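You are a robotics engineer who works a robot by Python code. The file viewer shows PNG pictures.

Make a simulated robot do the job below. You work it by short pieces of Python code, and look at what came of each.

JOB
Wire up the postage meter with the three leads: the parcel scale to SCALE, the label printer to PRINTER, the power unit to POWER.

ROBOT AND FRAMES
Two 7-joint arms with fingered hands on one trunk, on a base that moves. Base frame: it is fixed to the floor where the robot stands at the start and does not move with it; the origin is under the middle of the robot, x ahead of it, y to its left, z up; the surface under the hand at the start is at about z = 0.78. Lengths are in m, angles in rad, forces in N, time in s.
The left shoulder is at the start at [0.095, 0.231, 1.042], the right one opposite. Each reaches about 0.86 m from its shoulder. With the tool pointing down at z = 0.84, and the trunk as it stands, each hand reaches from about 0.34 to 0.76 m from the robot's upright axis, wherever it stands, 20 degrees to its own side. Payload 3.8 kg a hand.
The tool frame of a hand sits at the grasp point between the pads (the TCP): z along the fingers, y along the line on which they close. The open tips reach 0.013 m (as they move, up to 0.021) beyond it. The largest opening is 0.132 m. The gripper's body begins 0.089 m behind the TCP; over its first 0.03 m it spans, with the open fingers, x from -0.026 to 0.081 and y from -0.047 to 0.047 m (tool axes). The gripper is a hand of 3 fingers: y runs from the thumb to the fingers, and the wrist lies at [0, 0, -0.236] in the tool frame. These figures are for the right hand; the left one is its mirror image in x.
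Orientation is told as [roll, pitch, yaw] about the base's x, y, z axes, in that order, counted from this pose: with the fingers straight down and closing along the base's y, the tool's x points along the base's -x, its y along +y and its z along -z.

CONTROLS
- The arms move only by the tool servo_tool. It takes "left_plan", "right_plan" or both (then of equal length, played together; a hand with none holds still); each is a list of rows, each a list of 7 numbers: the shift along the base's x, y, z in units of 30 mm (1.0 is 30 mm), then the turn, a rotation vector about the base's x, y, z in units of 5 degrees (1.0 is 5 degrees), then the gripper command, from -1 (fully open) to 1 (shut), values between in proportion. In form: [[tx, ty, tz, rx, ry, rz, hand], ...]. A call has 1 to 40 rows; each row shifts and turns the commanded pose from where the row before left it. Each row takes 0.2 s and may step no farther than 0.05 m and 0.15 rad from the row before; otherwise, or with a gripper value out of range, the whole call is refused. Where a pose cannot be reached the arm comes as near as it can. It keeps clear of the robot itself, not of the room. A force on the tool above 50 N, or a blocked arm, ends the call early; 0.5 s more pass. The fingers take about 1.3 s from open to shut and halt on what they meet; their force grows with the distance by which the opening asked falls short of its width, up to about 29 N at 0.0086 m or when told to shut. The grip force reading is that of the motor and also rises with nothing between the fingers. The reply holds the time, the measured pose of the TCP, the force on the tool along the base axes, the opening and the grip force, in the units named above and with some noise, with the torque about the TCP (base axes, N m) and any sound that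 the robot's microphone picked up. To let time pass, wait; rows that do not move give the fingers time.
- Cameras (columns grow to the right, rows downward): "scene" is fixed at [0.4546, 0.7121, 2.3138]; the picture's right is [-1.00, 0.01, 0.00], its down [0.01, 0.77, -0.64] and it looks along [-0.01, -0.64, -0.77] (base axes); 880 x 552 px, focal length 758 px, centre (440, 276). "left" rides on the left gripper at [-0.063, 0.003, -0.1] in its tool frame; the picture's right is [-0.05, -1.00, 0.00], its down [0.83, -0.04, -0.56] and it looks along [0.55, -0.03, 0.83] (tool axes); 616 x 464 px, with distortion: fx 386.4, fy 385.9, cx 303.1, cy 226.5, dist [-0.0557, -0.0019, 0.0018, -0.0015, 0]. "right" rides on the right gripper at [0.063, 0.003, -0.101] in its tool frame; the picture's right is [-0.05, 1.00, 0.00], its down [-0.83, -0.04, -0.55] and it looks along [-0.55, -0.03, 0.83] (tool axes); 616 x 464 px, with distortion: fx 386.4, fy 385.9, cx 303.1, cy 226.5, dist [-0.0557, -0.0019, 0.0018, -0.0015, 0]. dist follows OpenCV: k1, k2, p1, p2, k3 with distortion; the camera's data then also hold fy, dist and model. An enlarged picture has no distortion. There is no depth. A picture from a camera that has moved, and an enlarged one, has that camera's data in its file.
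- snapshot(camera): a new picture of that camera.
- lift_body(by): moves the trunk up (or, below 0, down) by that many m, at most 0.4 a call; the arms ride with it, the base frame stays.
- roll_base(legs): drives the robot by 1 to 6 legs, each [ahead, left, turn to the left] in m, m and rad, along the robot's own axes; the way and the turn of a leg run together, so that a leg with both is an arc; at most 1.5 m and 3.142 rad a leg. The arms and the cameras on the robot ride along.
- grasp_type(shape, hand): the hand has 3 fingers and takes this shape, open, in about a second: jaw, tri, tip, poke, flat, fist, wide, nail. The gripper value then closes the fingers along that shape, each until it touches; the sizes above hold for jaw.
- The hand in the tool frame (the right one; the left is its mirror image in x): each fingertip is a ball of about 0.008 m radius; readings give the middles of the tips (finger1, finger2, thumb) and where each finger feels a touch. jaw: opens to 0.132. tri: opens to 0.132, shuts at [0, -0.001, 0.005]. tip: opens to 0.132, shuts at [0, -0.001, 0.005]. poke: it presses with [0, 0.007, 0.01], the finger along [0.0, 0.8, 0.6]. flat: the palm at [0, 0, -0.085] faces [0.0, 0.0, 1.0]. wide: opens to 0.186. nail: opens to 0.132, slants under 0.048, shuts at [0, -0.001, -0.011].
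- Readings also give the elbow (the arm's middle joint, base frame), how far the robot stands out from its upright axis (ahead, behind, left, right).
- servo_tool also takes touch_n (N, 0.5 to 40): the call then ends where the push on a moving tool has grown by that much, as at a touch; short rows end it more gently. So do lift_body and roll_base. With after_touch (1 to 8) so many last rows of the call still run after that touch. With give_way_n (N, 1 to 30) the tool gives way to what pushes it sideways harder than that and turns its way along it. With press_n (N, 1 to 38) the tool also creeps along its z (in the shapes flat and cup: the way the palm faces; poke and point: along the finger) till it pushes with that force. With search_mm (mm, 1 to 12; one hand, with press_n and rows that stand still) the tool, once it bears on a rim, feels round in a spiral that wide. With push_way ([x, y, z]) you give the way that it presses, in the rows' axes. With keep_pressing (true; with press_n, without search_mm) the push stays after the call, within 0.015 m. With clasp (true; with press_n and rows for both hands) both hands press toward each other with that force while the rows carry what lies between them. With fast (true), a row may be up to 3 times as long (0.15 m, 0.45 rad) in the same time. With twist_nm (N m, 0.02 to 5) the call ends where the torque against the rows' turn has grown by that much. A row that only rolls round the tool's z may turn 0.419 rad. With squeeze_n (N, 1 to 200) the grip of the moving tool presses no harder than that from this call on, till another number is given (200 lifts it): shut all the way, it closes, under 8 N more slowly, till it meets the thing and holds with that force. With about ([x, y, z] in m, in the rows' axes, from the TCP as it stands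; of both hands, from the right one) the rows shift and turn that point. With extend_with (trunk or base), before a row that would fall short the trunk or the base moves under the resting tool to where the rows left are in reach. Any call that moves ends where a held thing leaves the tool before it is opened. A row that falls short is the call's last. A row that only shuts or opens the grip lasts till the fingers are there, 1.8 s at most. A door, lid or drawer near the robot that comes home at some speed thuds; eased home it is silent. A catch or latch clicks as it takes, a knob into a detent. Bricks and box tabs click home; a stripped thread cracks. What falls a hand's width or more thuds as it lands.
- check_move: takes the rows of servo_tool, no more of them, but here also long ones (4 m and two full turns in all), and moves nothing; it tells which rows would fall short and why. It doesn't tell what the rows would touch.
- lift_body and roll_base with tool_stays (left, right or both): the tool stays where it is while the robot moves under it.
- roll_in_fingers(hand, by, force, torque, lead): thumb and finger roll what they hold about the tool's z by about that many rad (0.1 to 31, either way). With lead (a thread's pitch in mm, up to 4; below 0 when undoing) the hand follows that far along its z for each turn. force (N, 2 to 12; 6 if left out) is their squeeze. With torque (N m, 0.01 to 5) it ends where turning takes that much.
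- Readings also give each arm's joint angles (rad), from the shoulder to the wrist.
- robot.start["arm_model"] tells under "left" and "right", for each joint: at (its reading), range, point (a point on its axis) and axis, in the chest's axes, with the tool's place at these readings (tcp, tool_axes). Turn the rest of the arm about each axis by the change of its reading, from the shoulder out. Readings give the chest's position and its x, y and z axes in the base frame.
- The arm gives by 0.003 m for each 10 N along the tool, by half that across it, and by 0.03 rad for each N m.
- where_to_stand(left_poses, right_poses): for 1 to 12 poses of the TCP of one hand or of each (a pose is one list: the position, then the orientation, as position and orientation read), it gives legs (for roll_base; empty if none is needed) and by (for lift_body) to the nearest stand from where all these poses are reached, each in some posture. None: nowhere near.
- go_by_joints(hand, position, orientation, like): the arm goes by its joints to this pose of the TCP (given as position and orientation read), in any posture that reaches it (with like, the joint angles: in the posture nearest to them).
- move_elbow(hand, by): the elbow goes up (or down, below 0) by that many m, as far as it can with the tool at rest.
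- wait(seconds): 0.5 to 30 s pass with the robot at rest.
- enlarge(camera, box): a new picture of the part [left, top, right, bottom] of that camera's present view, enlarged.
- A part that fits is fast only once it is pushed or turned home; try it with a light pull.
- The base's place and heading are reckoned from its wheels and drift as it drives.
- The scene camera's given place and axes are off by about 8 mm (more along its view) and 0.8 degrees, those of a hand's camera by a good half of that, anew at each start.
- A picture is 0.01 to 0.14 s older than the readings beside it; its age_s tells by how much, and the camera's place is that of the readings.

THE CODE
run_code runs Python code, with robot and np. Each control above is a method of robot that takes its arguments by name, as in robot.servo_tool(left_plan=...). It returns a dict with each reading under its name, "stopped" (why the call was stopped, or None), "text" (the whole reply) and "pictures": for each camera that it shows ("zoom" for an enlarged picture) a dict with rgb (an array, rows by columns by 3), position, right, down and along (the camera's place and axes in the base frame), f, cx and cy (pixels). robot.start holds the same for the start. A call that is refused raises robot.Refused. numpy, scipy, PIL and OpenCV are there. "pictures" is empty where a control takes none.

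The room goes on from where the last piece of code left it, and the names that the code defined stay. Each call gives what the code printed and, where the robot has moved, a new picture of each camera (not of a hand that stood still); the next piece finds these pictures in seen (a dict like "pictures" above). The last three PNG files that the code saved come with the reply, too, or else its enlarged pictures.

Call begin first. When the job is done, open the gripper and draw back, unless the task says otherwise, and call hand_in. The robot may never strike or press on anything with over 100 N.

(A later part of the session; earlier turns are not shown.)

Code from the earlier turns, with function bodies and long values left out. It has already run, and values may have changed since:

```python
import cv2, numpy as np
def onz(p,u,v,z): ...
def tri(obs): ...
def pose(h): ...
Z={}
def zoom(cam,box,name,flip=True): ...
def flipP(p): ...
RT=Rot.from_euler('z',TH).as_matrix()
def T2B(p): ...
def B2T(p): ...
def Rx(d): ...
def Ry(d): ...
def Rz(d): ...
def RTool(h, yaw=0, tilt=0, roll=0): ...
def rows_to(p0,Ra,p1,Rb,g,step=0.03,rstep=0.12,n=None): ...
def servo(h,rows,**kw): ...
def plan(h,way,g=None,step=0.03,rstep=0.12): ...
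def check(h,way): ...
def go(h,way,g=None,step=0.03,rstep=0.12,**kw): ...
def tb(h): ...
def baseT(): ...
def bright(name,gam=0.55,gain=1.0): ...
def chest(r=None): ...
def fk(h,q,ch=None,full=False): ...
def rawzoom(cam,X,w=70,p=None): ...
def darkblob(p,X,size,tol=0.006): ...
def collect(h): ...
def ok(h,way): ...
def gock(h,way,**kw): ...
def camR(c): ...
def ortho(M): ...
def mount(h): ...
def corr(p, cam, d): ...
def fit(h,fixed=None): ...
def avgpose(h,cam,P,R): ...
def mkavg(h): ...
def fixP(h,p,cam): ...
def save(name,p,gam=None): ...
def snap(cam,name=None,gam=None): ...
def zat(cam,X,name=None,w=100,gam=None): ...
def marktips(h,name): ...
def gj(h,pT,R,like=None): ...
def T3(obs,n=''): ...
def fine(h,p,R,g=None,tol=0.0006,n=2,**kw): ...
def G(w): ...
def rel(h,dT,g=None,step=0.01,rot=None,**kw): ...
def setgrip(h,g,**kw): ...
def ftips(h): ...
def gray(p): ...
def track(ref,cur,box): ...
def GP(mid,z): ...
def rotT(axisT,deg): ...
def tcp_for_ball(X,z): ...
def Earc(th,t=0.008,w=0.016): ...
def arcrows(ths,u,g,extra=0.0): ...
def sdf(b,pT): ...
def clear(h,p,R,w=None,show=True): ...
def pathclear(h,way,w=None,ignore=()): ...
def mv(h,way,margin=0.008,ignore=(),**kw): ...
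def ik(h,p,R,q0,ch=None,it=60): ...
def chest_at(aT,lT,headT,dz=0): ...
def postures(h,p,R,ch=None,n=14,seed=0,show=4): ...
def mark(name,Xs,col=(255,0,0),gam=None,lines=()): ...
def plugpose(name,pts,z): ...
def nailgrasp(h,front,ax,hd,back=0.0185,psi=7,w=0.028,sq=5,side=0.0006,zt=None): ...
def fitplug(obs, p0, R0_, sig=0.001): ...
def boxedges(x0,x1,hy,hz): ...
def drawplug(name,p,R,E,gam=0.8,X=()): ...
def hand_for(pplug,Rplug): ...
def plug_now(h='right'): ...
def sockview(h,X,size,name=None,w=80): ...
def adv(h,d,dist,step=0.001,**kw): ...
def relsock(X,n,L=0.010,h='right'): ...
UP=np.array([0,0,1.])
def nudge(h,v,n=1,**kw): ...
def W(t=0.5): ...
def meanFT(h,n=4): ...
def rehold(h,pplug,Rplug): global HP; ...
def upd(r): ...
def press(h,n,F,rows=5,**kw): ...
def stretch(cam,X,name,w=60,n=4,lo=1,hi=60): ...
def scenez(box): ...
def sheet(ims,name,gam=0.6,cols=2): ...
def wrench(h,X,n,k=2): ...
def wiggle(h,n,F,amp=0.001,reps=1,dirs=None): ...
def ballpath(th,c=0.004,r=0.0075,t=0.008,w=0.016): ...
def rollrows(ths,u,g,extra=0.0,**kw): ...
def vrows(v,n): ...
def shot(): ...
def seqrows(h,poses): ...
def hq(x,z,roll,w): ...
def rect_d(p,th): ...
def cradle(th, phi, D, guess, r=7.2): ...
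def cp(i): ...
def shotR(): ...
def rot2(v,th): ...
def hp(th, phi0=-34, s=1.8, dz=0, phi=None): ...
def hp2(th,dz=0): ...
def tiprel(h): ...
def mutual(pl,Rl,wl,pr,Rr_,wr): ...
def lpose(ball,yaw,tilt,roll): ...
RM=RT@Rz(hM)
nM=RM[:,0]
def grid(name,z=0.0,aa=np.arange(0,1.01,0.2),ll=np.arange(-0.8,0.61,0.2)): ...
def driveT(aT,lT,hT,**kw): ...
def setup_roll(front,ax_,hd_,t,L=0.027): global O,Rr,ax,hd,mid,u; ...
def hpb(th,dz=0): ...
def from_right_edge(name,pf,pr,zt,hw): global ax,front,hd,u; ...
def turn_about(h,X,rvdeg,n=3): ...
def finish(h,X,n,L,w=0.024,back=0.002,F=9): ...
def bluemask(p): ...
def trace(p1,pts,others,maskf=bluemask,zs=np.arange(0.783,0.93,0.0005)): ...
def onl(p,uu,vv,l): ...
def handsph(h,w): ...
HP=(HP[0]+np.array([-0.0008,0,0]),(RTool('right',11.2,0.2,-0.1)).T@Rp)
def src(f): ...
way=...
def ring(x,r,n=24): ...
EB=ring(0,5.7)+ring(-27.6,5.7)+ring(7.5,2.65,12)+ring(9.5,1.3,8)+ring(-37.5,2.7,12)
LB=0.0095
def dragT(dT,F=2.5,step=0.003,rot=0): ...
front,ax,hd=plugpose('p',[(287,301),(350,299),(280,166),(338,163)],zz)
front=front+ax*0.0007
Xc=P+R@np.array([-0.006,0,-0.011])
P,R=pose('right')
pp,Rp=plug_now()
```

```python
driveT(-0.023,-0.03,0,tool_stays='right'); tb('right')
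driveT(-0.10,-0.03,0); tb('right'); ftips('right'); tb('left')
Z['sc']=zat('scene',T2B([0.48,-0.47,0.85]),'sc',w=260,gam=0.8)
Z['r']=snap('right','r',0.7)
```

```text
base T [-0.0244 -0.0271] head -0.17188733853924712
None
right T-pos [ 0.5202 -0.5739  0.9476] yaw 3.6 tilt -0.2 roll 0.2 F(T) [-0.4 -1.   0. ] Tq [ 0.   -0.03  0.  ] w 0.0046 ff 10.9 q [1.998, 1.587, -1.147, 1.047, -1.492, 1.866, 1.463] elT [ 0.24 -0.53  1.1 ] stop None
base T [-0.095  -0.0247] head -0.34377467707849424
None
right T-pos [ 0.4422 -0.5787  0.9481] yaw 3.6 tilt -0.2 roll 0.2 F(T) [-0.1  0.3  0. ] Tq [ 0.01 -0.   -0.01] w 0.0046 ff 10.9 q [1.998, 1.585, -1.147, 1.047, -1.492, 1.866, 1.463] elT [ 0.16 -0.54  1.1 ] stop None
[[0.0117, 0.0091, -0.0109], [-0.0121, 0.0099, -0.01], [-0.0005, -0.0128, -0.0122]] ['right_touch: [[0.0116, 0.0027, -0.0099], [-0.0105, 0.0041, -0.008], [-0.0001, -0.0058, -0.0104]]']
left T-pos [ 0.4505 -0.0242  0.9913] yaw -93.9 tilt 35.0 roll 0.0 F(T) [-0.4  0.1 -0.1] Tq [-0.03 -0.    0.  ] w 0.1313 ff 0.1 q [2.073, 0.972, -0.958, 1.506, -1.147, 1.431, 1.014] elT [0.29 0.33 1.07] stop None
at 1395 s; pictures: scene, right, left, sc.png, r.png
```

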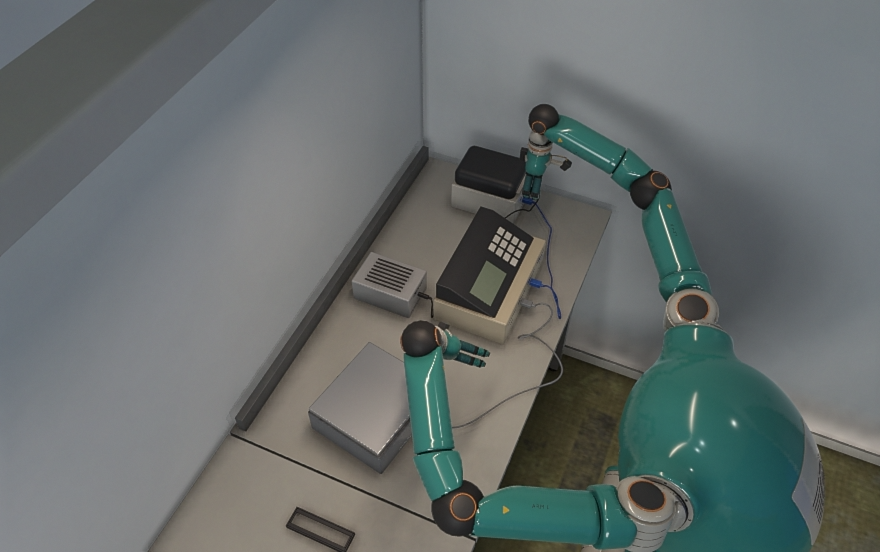

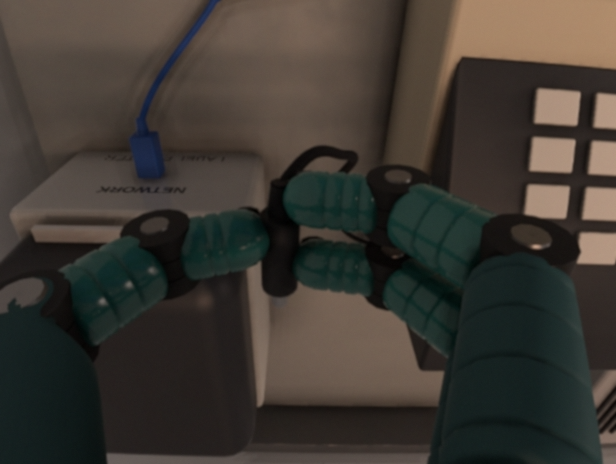

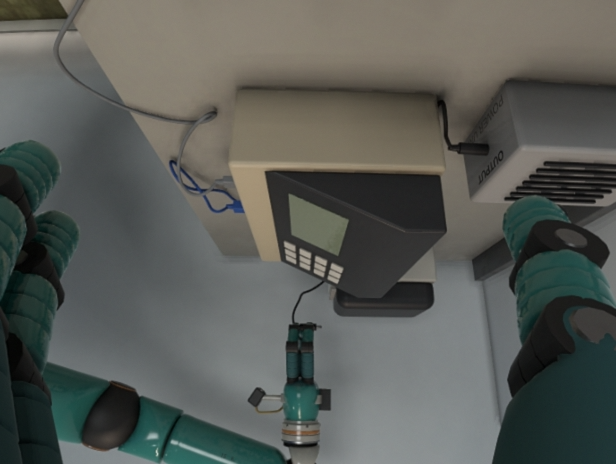

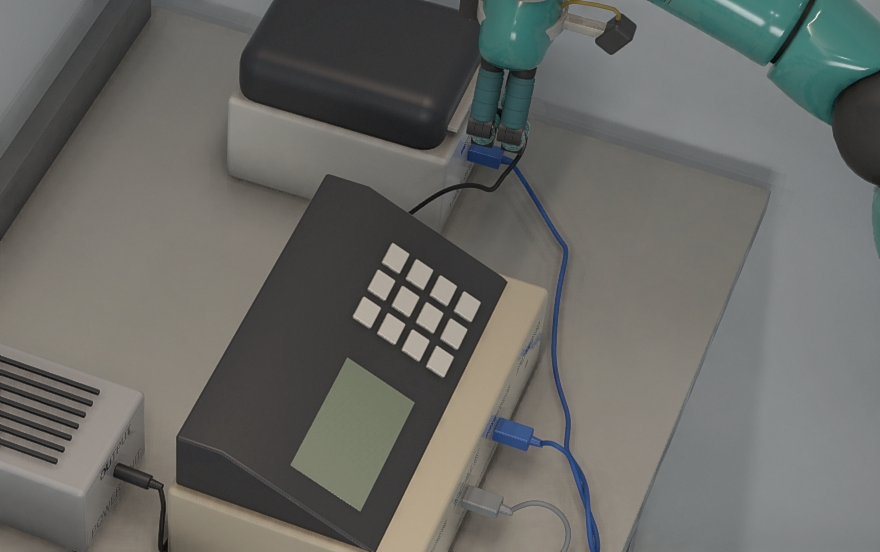

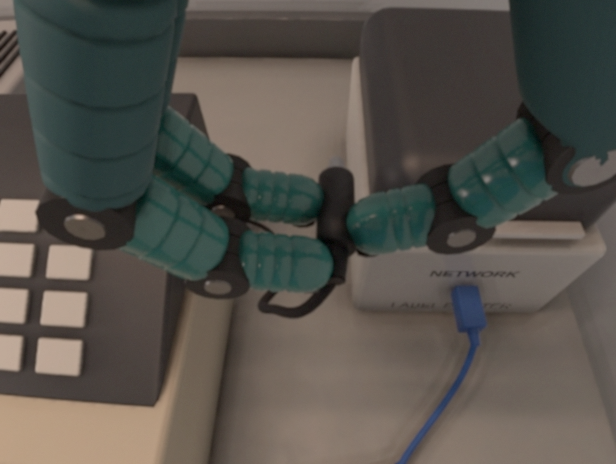

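```python
mv('right',[(T2B([0.385,-0.57,0.905]),RTool('right',5,0)),(T2B([0.34,-0.55,0.86]),RTool('right',5,0))],step=0.005,margin=0.008,touch_n=2.5); ftips('right')
Z['sc']=zat('scene',T2B([0.46,-0.42,0.85]),'sc',w=260,gam=0.8)
Z['r']=snap('right','r',0.7)
Z['l']=snap('left','l',0.8)
```

```text
right path [(0.0178, 'meter', 'mid'), (0.0366, 'meter2', 'mid'), (0.0434, 'meter3', 'mid')]
right T-pos [ 0.3411 -0.5501  0.8595] yaw 5.2 tilt -0.2 roll 0.1 F(T) [ 1.3 -0.3 -0.5] Tq [-0.01 -0.03  0.01] w 0.0046 ff 10.8 q [1.71, 1.979, -1.216, 1.712, -1.279, 1.491, 1.656] elT [ 0.04 -0.58  1.11] stop None
[[0.0117, 0.0091, -0.0109], [-0.0121, 0.0099, -0.01], [-0.0005, -0.0128, -0.0122]] ['right_touch: [[0.0109, 0.0027, -0.0093], [-0.0118, 0.0045, -0.0091], [0.0002, -0.0055, -0.0103]]']
at 1401 s; pictures: scene, right, sc.png, r.png, l.png
```

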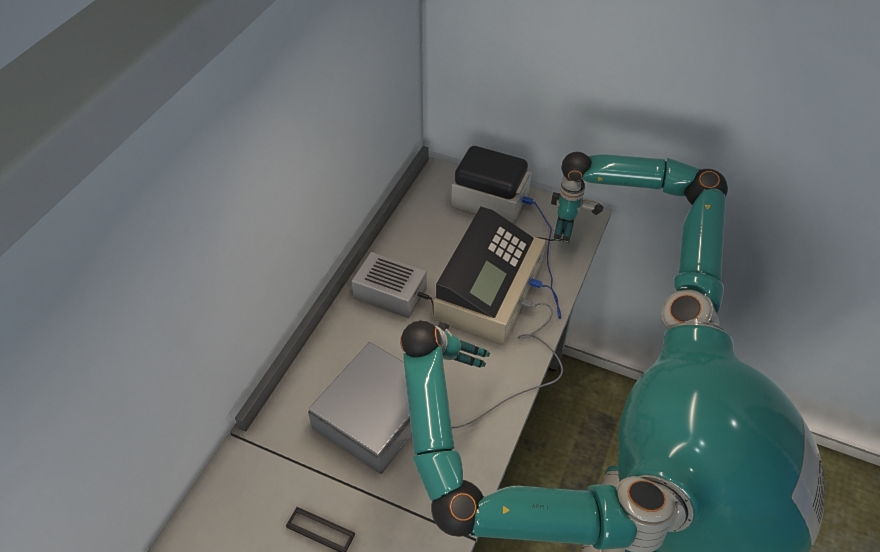

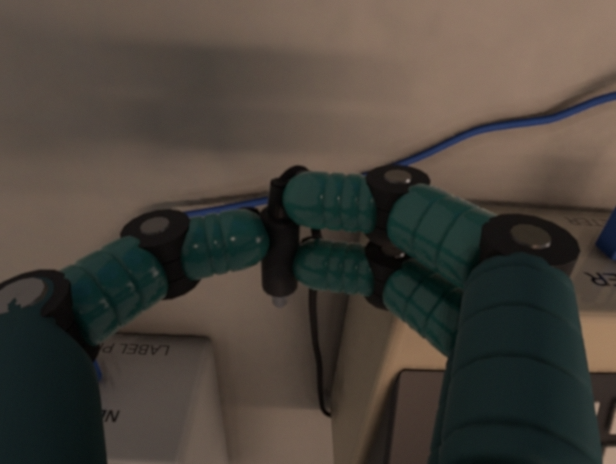

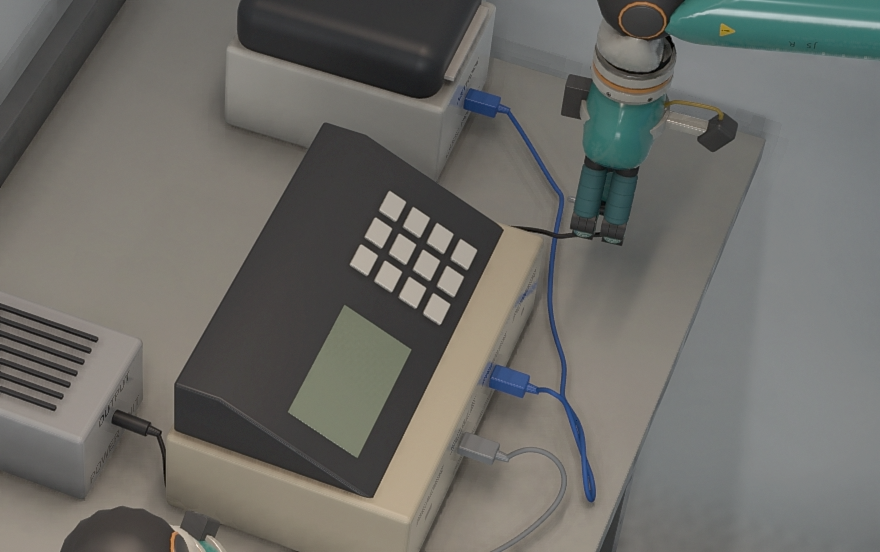

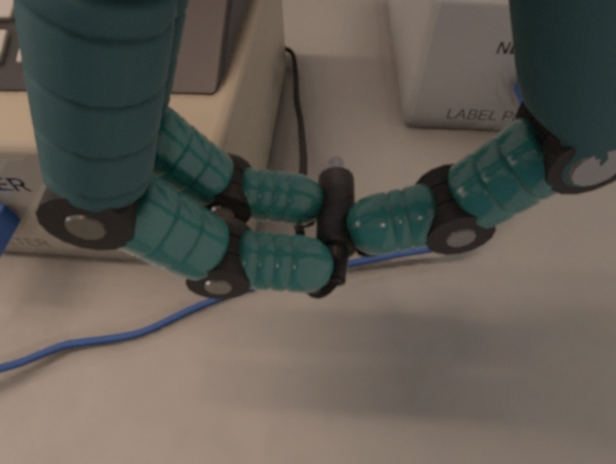

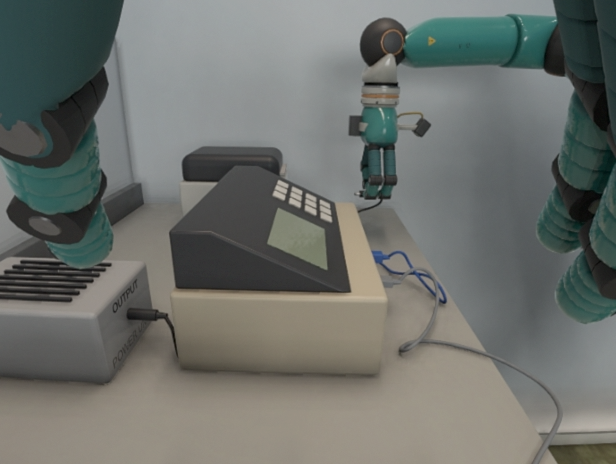

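```python
mv('right',[(T2B([0.328,-0.52,0.85]),RTool('right',5,0)),(T2B([0.325,-0.462,0.84]),RTool('right',5,0))],step=0.004,margin=0.008,touch_n=2.5); ftips('right')
way=[(T2B([0.36,-0.10,0.98]),RTool('left',-90,35)),(T2B([0.335,-0.235,0.945]),RTool('left',-85,30))]
P,R=pose('right'); print(mutual(*way[-1],0.132,P,R,0.005))
mv('left',way,step=0.02,margin=0.012)
Z['r']=snap('right','r',0.7)
Z['l']=snap('left','l',0.8)
Z['sc']=zat('scene',T2B([0.46,-0.42,0.85]),'sc',w=260,gam=0.8)
```

```text
right path [(0.0195, 'meter', 'mid'), (0.0455, 'table', 'tip'), (0.0566, 'meter2', 'prox')]
STOPPED stopped in row 24 (right hand): the force on the tool changed by as much as was asked; the commanded pose now lies on the row's line, as far along as the tool got
right T-pos [ 0.3248 -0.4667  0.8404] yaw 5.2 tilt 0.3 roll 0.2 F(T) [ 1.6 -1.1 -1.4] Tq [ 0.02  0.03 -0.01] w 0.0035 ff 11.1 q [1.681, 1.967, -1.169, 1.99, -1.309, 1.421, 1.941] elT [ 0.05 -0.57  1.11] stop stopped in row 24 (right hand): the force on the tool changed by as much as was asked; the commanded pose now lies on the row's line, as far along as the tool got
Traceback (most recent call last):
  File "code261", line 1, in <module>
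    mv('right',[(T2B([0.328,-0.52,0.85]),RTool('right',5,0)),(T2B([0.325,-0.462,0.84]),RTool('right',5,0))],step=0.004,margin=0.008,touch_n=2.5); ftips('right')
    ~~^^^^^^^^^^^^^^^^^^^^^^^^^^^^^^^^^^^^^^^^^^^^^^^^^^^^^^^^^^^^^^^^^^^^^^^^^^^^^^^^^^^^^^^^^^^^^^^^^^^^^^^^^^^^^^^^^^^^^^^^^^^^^^^^^^^^^^^^^^
  File "code38", line 46, in mv
    if r['stopped']: raise RuntimeError('stopped')
                     ^^^^^^^^^^^^^^^^^^^^^^^^^^^^^
RuntimeError: stopped
at 1406 s; pictures: scene, right
```

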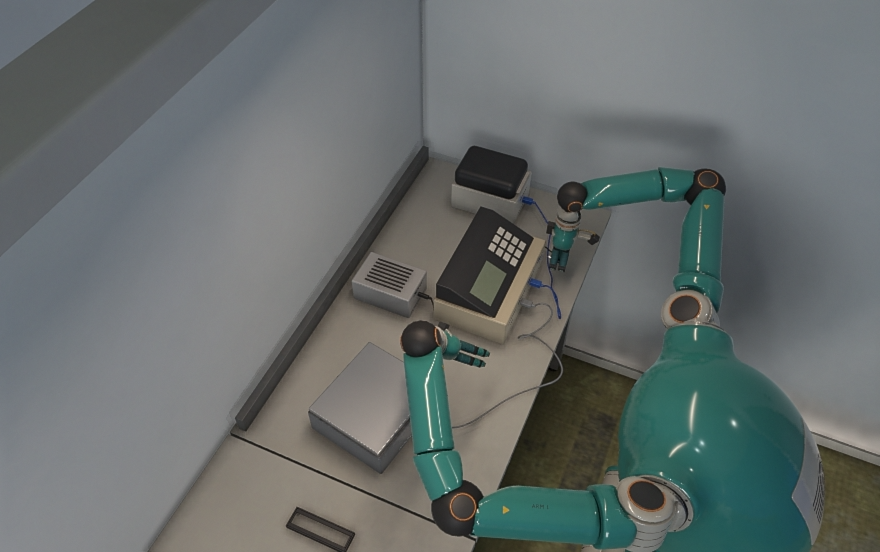

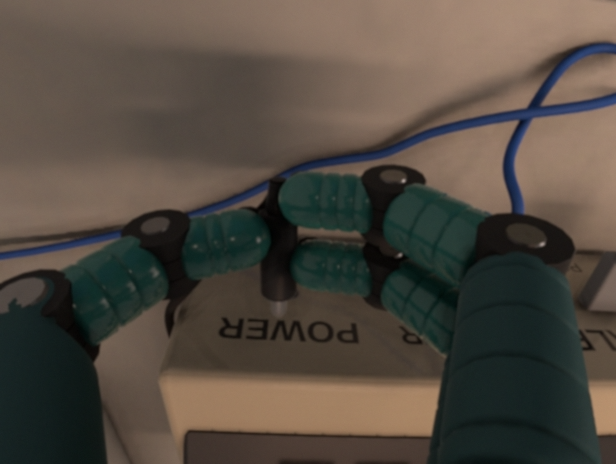

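```python
nudge('right',T2B([0.008,-0.002,-0.008]),n=4); r=W(1.0); print(B2T(r['right_mean force']).round(1)); tb('right'); ftips('right')
P,R=pose('right'); Xc=P+R@np.array([-0.006,0,-0.011])
Z['p']=zat('right',Xc,'p',w=300,gam=0.6)
Z['x']=zat('left',T2B([0.595,-0.243,0.81]),'x',w=110,gam=0.6)
Z['sc']=zat('scene',T2B([0.46,-0.40,0.85]),'sc',w=220,gam=0.8)
```

```text
[ 0.2  0.1 -0.1]
right T-pos [ 0.3352 -0.4674  0.8328] yaw 5.1 tilt 0.3 roll 0.2 F(T) [0.1 0.7 0.3] Tq [ 0.02 -0.01 -0.03] w 0.0035 ff 10.9 q [1.669, 1.939, -1.173, 1.962, -1.323, 1.41, 1.937] elT [ 0.06 -0.57  1.11] stop None
[[0.0126, 0.0078, -0.0113], [-0.0118, 0.0089, -0.0114], [-0.0005, -0.0128, -0.0122]] ['right_touch: [[0.0089, 0.0032, -0.004], [-0.011, 0.0036, -0.0104], [-0.0013, -0.0058, -0.0088]]']
at 1409 s; pictures: scene, right, p.png, x.png, sc.png
```

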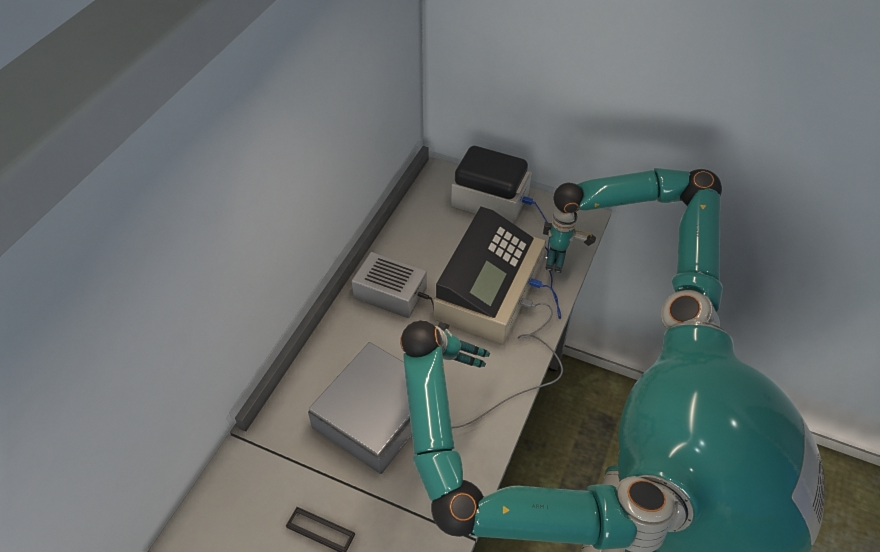

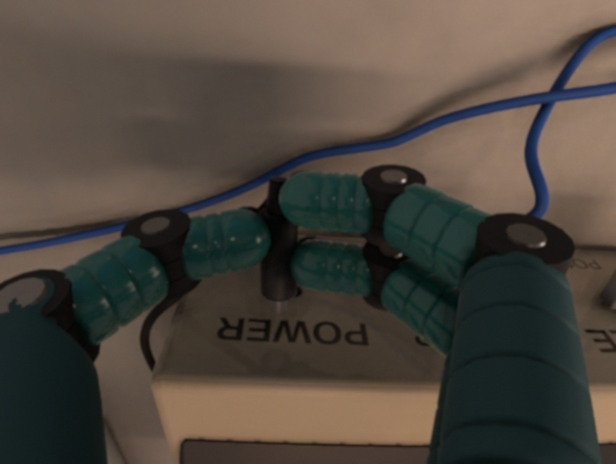

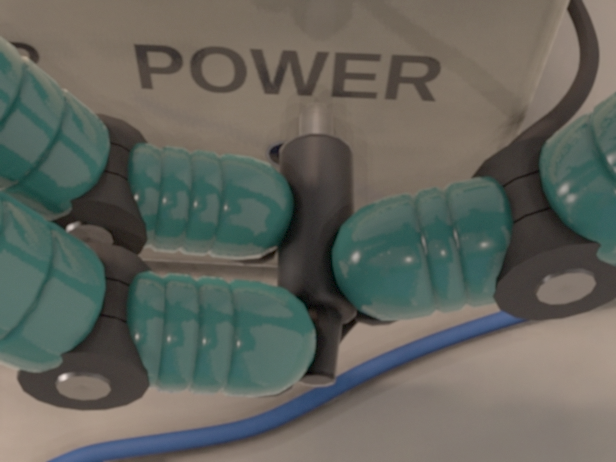

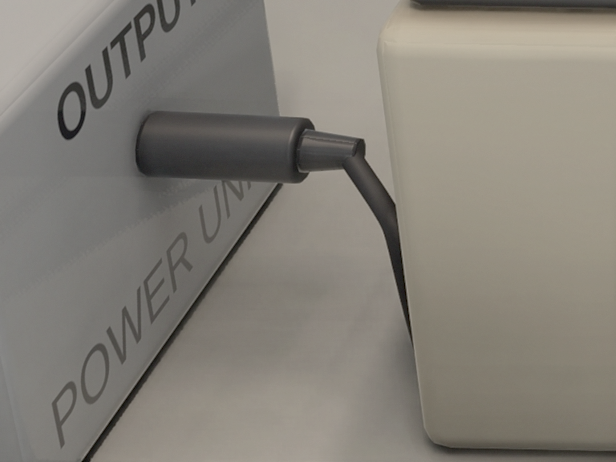

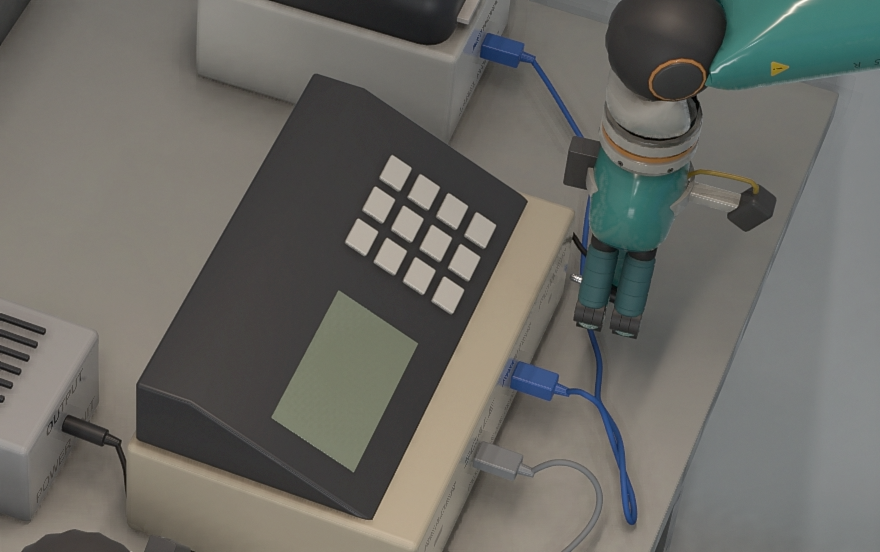

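```python
way=[(T2B([0.37,-0.10,0.98]),RTool('left',-90,35)),(T2B([0.35,-0.25,0.945]),RTool('left',-88,30))]
P,R=pose('right'); print(mutual(*way[-1],0.132,P,R,0.005))
mv('left',way,step=0.02,margin=0.012)
Z['l']=snap('left','l',0.8)
pp,Rp=plug_now()
Z['pl']=zat('left',pp-UP*0.005,'pl',w=100,gam=0.7)
```

```text
[(('tip', 'body'), 0.153), (('tip', 'prox'), 0.1581), (('mid', 'body'), 0.1596), (('tip', 'mid'), 0.1596), (('tip', 'ring'), 0.1612)]
left path [(0.0377, 'meter2', 'tip'), (0.0391, 'meter3', 'tip'), (0.0647, 'meter', 'tip')]
left T-pos [ 0.3506 -0.2503  0.946 ] yaw -87.8 tilt 30.1 roll 0.0 F(T) [0.2 0.5 0. ] Tq [ 0.04 -0.01 -0.01] w 0.1313 ff 0.0 q [2.272, 0.457, -1.159, 1.497, -1.433, 1.232, 1.613] elT [0.32 0.16 1.09] stop None
at 1412 s; pictures: scene, left, l.png, pl.png
```

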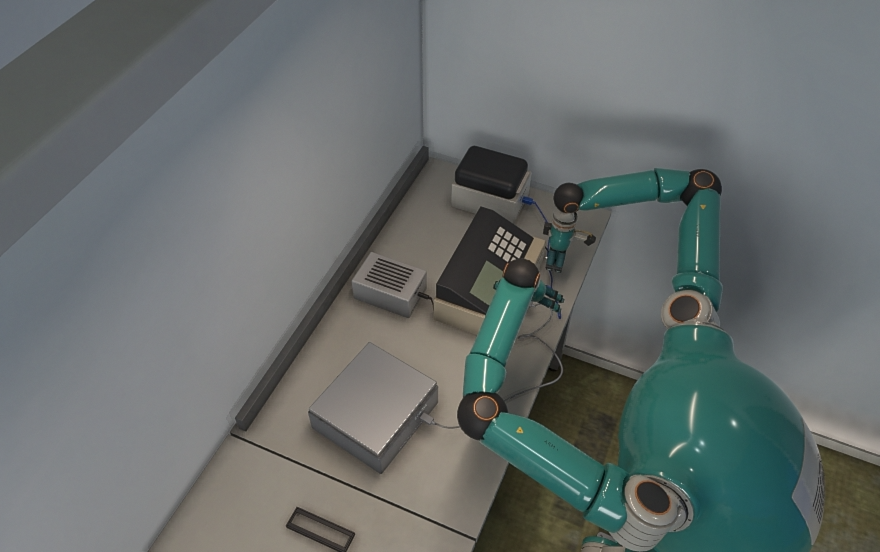

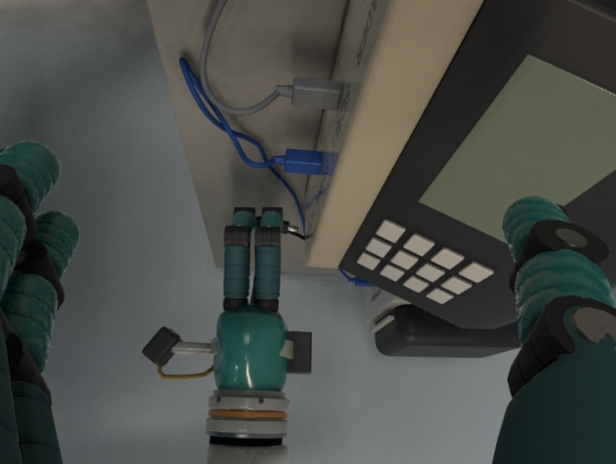

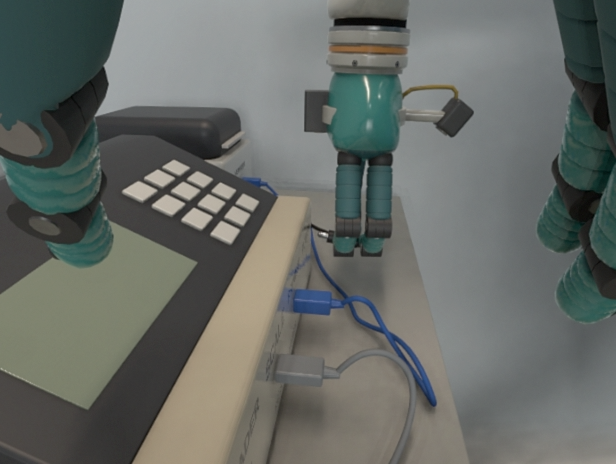

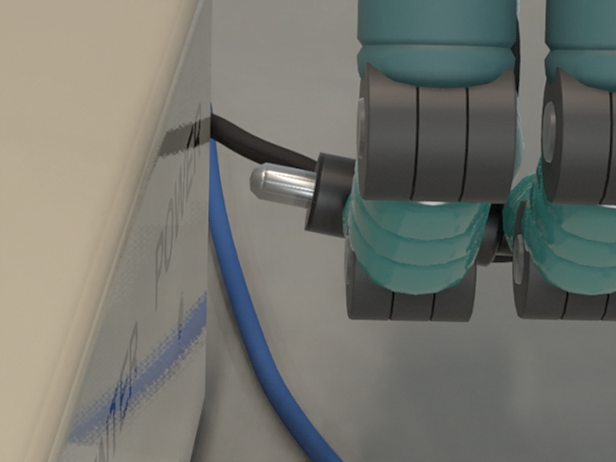

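```python
obs={'p':[((0,0,0),(316,160)),((9.5,0,0),(316,107)),((-27.6,0,0),(315.5,303)),((-37.5,0,0),(318,378))],
     'pl':[((9.5,0,0),(250,179)),((0,0,0),(313,191.5)),((-27.6,0,0),(496,233))]}
pf,Rf=fitplug(obs,pp,Rp@Ry(-11))
ax_=Rf[:,0]; hdp=np.degrees(np.arctan2(*B2T(ax_)[[1,0]])); pit=np.degrees(np.arcsin(ax_[2])); print(hdp,pit)
drawplug('p',pf,Rf,EB,gam=0.6); drawplug('pl',pf,Rf,EB,gam=0.7)
rehold('right',pf,RT@Rz(hdp)@Ry(-pit)); print(HP[0])
SP=T2B([0.378,-0.459,0.823])
for d in (0.022,0.0095,0.004,0.0):
    ph,Rh=hand_for(SP-nM*d,RM); print(d,B2T(ph),end=' '); clear('right',ph,Rh,w=0.004)
```

```text
plug T [ 0.3595 -0.4685  0.8406] roll -4.6 pitch(down+) -9.7 hd 0.7 rms mm 0.43 off [-2.9  0.5  1.5]
0.691368069759867 9.683255003316791
[-0.024  -0.0032 -0.0077]
0.022 [ 0.3309 -0.4569  0.8194] right clear [(0.0181, 'meter', 'prox'), (0.0231, 'table', 'tip'), (0.0354, 'meter2', 'box')]
0.0095 [ 0.3434 -0.4571  0.8194] right clear [(0.0056, 'meter', 'prox'), (0.0231, 'table', 'tip'), (0.0269, 'meter2', 'box')]
0.004 [ 0.3489 -0.4572  0.8194] right clear [(0.0002, 'meter', 'prox'), (0.0231, 'table', 'tip'), (0.0239, 'meter2', 'box')]
0.0 [ 0.3529 -0.4572  0.8194] right clear [(-0.0036, 'meter', 'prox'), (0.0221, 'meter2', 'box'), (0.0231, 'table', 'tip')]
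at 1412 s; pictures: p.png, pl.png
```

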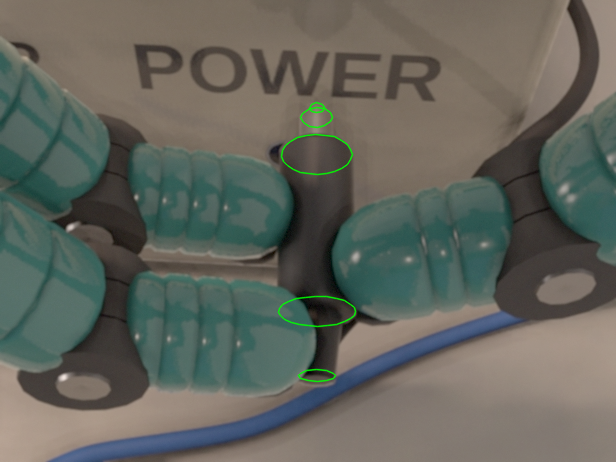

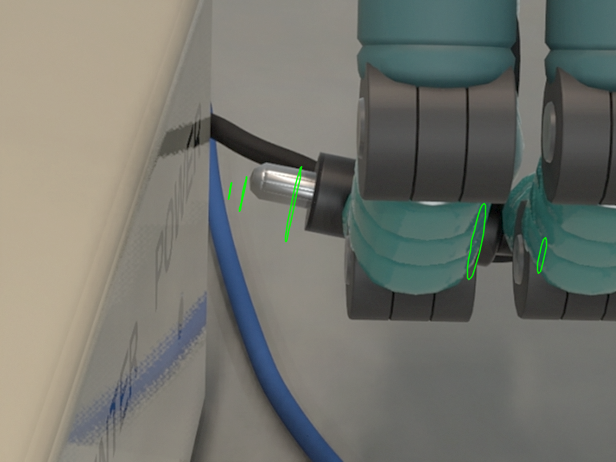

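```python
rehold('right',pf,RT@Rz(0.2)@Ry(-10.5))
ph,Rh=hand_for(SP-nM*0.020,RM@Ry(-1.5))
mv('right',[(ph,Rh)],step=0.003,rstep=0.03,margin=0.005,touch_n=2.5); r=W(0.5); print(B2T(r['right_mean force']).round(1)); ftips('right')
pp,Rp=plug_now()
Z['pl']=zat('left',pp+nM*0.002,'pl',w=100,gam=0.7)
Z['p']=zat('right',pp-nM*0.006,'p',w=280,gam=0.6)
```

```text
right path [(0.017, 'meter', 'prox'), (0.023, 'table', 'tip'), (0.035, 'meter2', 'box')]
STOPPED stopped in row 6 (right hand): the force on the tool changed by as much as was asked; the commanded pose now lies on the row's line, as far along as the tool got
right T-pos [ 0.3309 -0.4591  0.8181] yaw 3.8 tilt -8.8 roll 0.8 F(T) [ 1.  -1.5  0.8] Tq [-0.02  0.    0.  ] w 0.0035 ff 11.3 q [1.667, 1.813, -1.171, 1.861, -1.3, 1.564, 1.974] elT [ 0.09 -0.57  1.09] stop stopped in row 6 (right hand): the force on the tool changed by as much as was asked; the commanded pose now lies on the row's line, as far along as the tool got
Traceback (most recent call last):
  File "code265", line 3, in <module>
    mv('right',[(ph,Rh)],step=0.003,rstep=0.03,margin=0.005,touch_n=2.5); r=W(0.5); print(B2T(r['right_mean force']).round(1)); ftips('right')
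    ~~^^^^^^^^^^^^^^^^^^^^^^^^^^^^^^^^^^^^^^^^^^^^^^^^^^^^^^^^^^^^^^^^^^
  File "code38", line 46, in mv
    if r['stopped']: raise RuntimeError('stopped')
                     ^^^^^^^^^^^^^^^^^^^^^^^^^^^^^
RuntimeError: stopped
at 1414 s; pictures: scene, right
```

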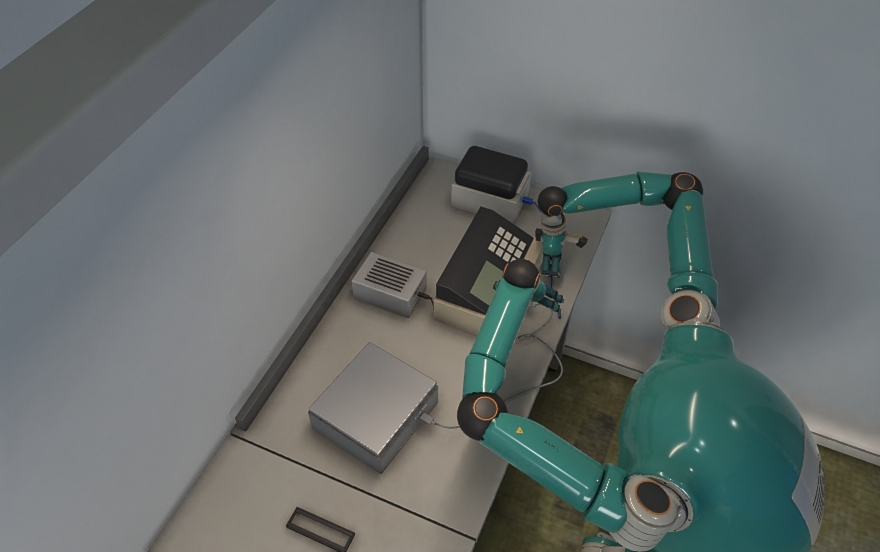

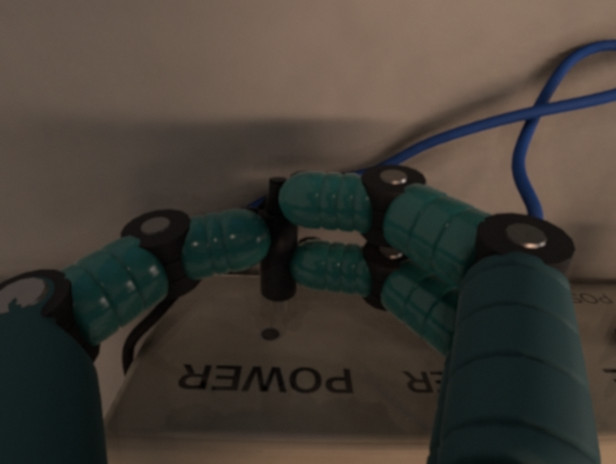

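```python
r=W(1.0); print(B2T(r['right_mean force']).round(1)); ftips('right')
pp,Rp=plug_now()
Z['pl']=zat('left',pp+nM*0.002,'pl',w=100,gam=0.7)
Z['p']=zat('right',pp-nM*0.006,'p',w=280,gam=0.6)
Z['sc']=zat('scene',T2B([0.58,-0.25,0.80]),'sc',w=100,gam=0.7)
```

```text
[ 0.9 -1.1  0.2]
[[0.0126, 0.0078, -0.0113], [-0.0118, 0.0089, -0.0114], [-0.0005, -0.0128, -0.0122]] ['right_touch: [[0.0078, 0.0035, -0.0042], [-0.0101, 0.004, -0.0096], [-0.0016, -0.0068, -0.0087]]']
at 1415 s; pictures: scene, pl.png, p.png, sc.png
```

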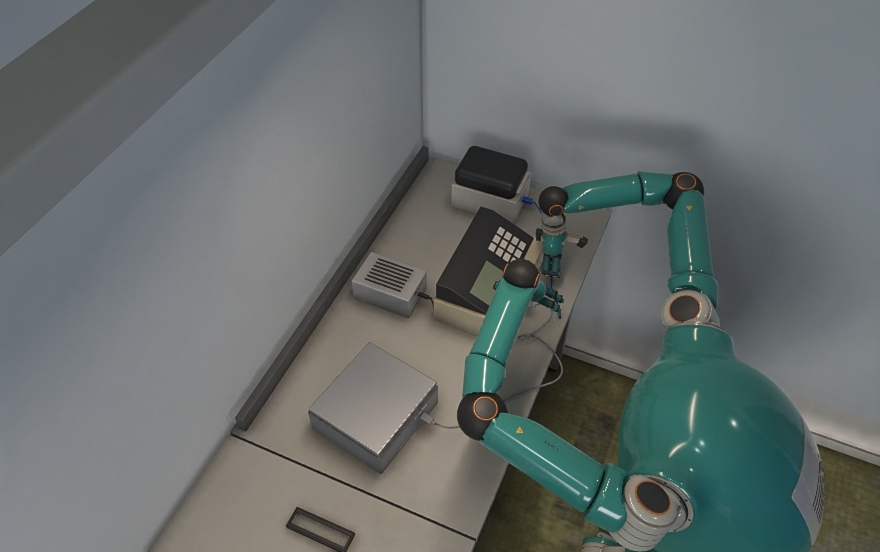

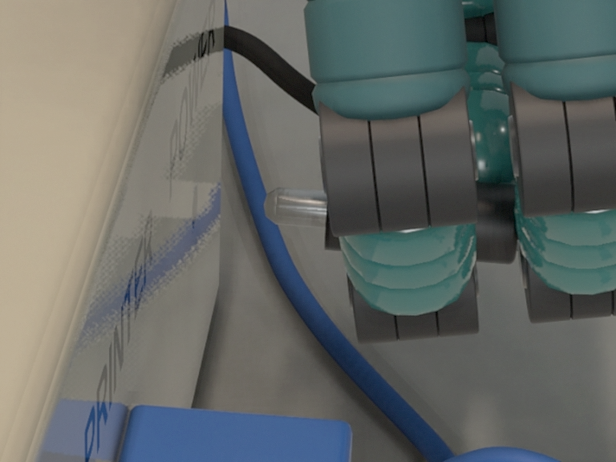

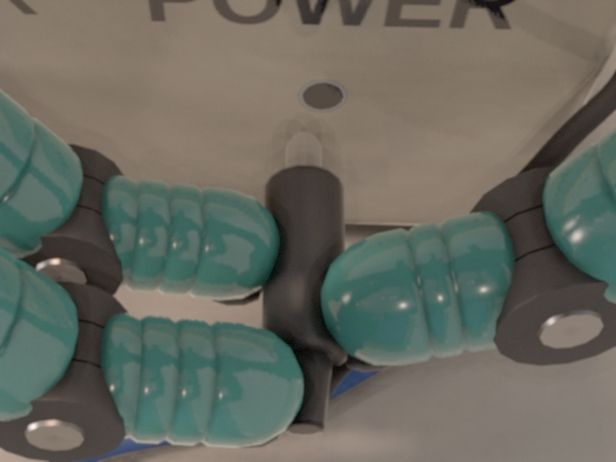

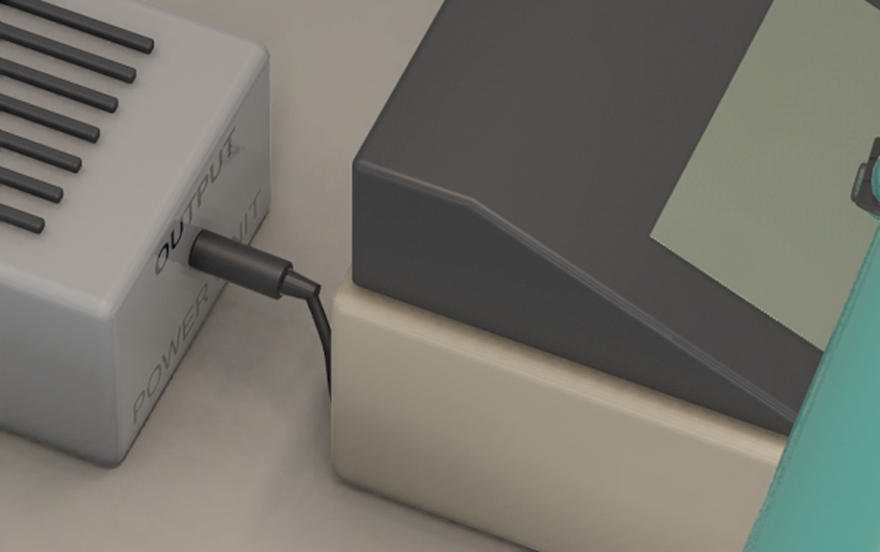

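```python
us=darkblob(Z['p'],onz(Z['p'],323,96,0.823),2.6e-5); print(us)
if us is None: us=np.array([323,96])
Xs,res=tri([(Z['p'],*us),(Z['pl'],193,198)]); print('sock',B2T(Xs),res,B2T(onz(Z['p'],*us,0.823)))
Xt,res=tri([(Z['p'],304.5,139),(Z['pl'],265,205)]); print('tip',B2T(Xt),res,'model',B2T(pp+Rp[:,0]*LB))
Rp_=RT@Rz(-0.8)@Ry(-2)
obs={'p':[((0,0,0),(304.5,193)),((9.5,0,0),(304.5,139)),((-37.5,0,0),(306,422))],
     'pl':[((9.5,0,0),(265,205)),((0,0,0),(328,209))]}
pf,Rf=fitplug(obs,pp,Rp,sig=0.002)
rehold('right',Xt-Rp_[:,0]*LB,Rp_); SP=Xs.copy(); relsock(SP,nM,LB)
pp,Rp=plug_now(); d=(SP-nM*(LB+0.004))-pp; nudge('right',d,n=6,touch_n=3); W(0.5); relsock(SP,nM,LB); tb('right')
Z['pl']=zat('left',SP-nM*0.004,'pl',w=70,gam=0.7)
Z['p']=zat('right',SP-nM*0.004,'p',w=130,gam=0.6)
```

```text
[322.7374  95.4763]
sock [ 0.375  -0.4635  0.8241] [0.0005757034110992511, 0.0005757034110992275] [ 0.3752 -0.4634  0.823 ]
tip [ 0.3643 -0.4602  0.8258] [9.726424262656745e-05, 9.726424262642204e-05] model [ 0.3653 -0.4606  0.8227]
plug T [ 0.3572 -0.4603  0.8224] roll 6.5 pitch(down+) 1.1 hd -0.5 rms mm 0.19 off [-2.6 -0.7  2.5]
nose rel socket mm: in -10.7 left 3.1 up 1.7 | F in 0.9 left -1.0 up 0.2 | None []
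nose rel socket mm: in -3.9 left -0.3 up 1.6 | F in -0.1 left 0.2 up 0.2 | None []
right T-pos [ 0.3376 -0.4623  0.8182] yaw 3.8 tilt -8.3 roll 1.1 F(T) [0.5 0.  0.7] Tq [ 0.01  0.02 -0.01] w 0.0035 ff 10.8 q [1.663, 1.803, -1.169, 1.838, -1.304, 1.557, 1.96] elT [ 0.09 -0.57  1.09] stop None
at 1417 s; pictures: scene, right, pl.png, p.png
```

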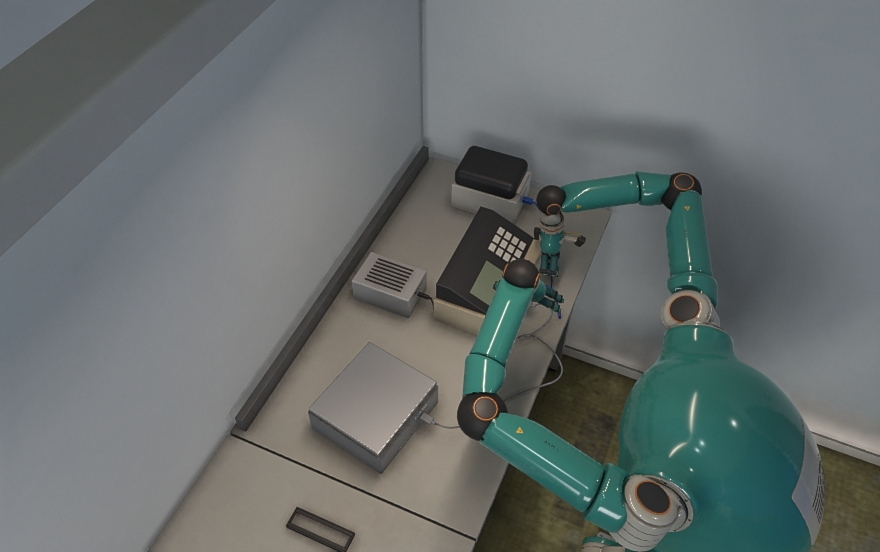

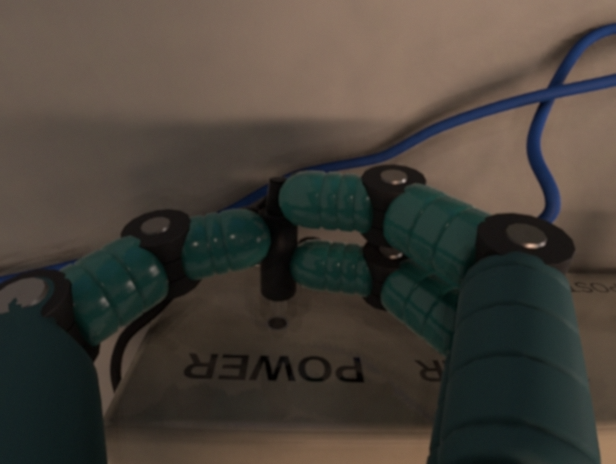

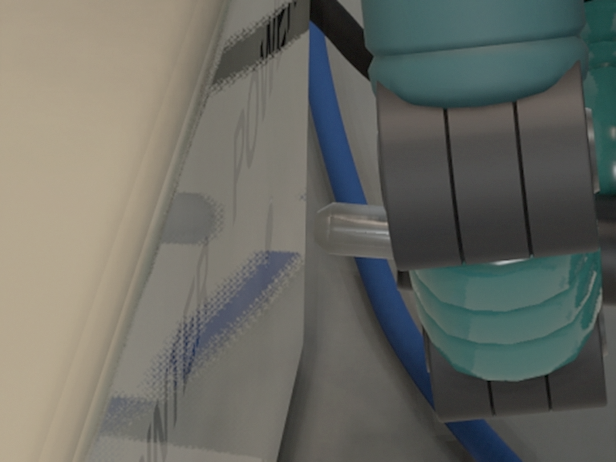

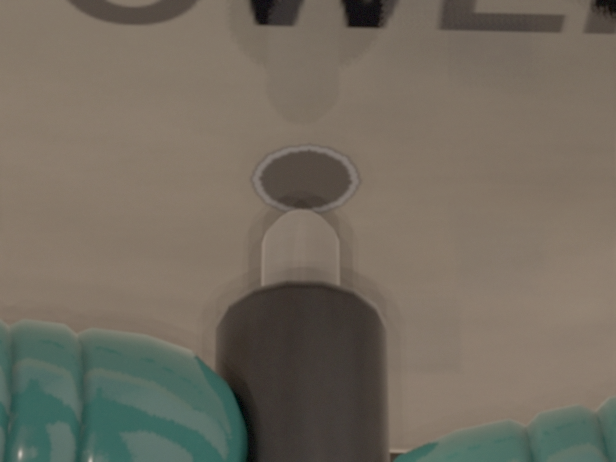

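```python
lMv=np.array([-nM[1],nM[0],0])
nudge('right',-UP*0.0011-lMv*0.0003); W(0.5); relsock(SP,nM,LB)
adv('right',nM,0.002,step=0.001); W(0.5); relsock(SP,nM,LB)
Z['p']=zat('right',SP-nM*0.002,'p0',w=110,gam=0.6)
Z['pl']=zat('left',SP-nM*0.004,'pl',w=70,gam=0.7)
```

```text
nose rel socket mm: in -5.2 left -0.0 up -1.7 | F in 0.1 left -0.9 up -0.3 | None []
nose rel socket mm: in -1.4 left -0.3 up -0.6 | F in 0.1 left 0.3 up -0.4 | None []
at 1419 s; pictures: scene, p0.png, pl.png
```

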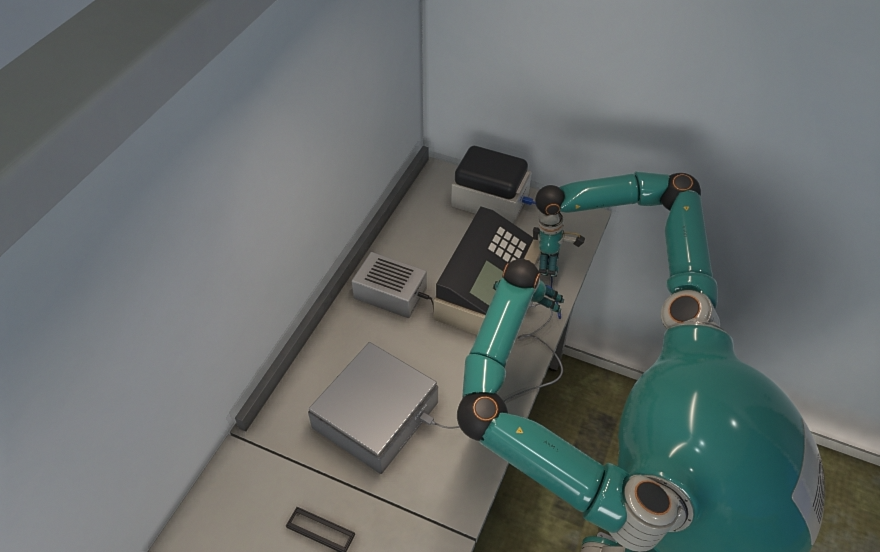

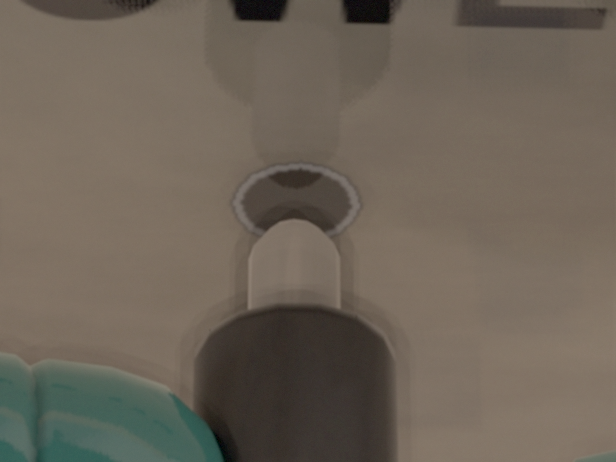

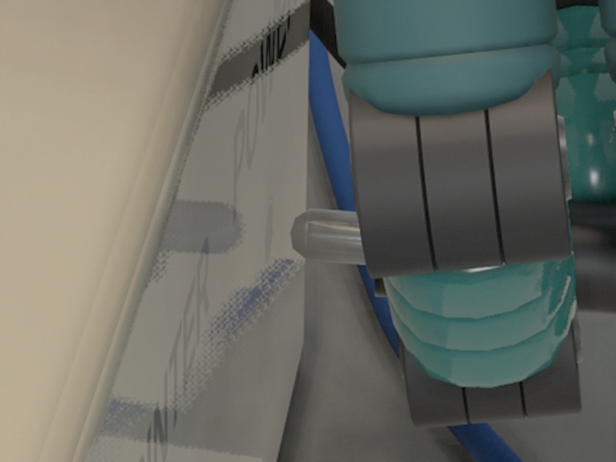

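```python
adv('right',nM,0.008,step=0.0005,touch_n=3); relsock(SP,nM,LB)
press('right',nM,3.5,rows=8); relsock(SP,nM,LB); wrench('right',SP,nM); tb('right'); ftips('right')
Z['pl']=zat('left',SP-nM*0.004+UP*0.015,'pl',w=130,gam=0.7)
Z['p']=zat('right',SP-nM*0.012,'p',w=240,gam=0.6)
```

```text
nose rel socket mm: in 4.1 left 1.1 up -1.2 | F in -0.5 left -1.1 up 0.2 | stopped in row 12 (right hand): the force on the tool changed by as much as was asked; the commanded pose now lies on the row's line, as far along as the tool got []
nose rel socket mm: in 4.5 left 1.0 up -1.4 | F in -2.6 left -0.9 up 0.3 | None []
at mouth F(in,left,up) [-3.1 -0.9  0.2] T [-0.009 -0.011 -0.012]
right T-pos [ 0.3461 -0.461   0.8152] yaw 3.8 tilt -8.3 roll 1.0 F(T) [-3.  -1.3  0.8] Tq [-0.01 -0.02 -0.05] w 0.0032 ff 11.2 q [1.665, 1.778, -1.164, 1.808, -1.312, 1.569, 1.957] elT [ 0.1  -0.57  1.08] stop None
[[0.0126, 0.0078, -0.0113], [-0.0118, 0.0089, -0.0114], [-0.0005, -0.0128, -0.0122]] ['right_touch: [[0.0108, 0.0032, -0.0044], [-0.01, 0.003, -0.0084], [-0.0019, -0.0066, -0.0068]]']
at 1425 s; pictures: scene, right, pl.png, p.png
```

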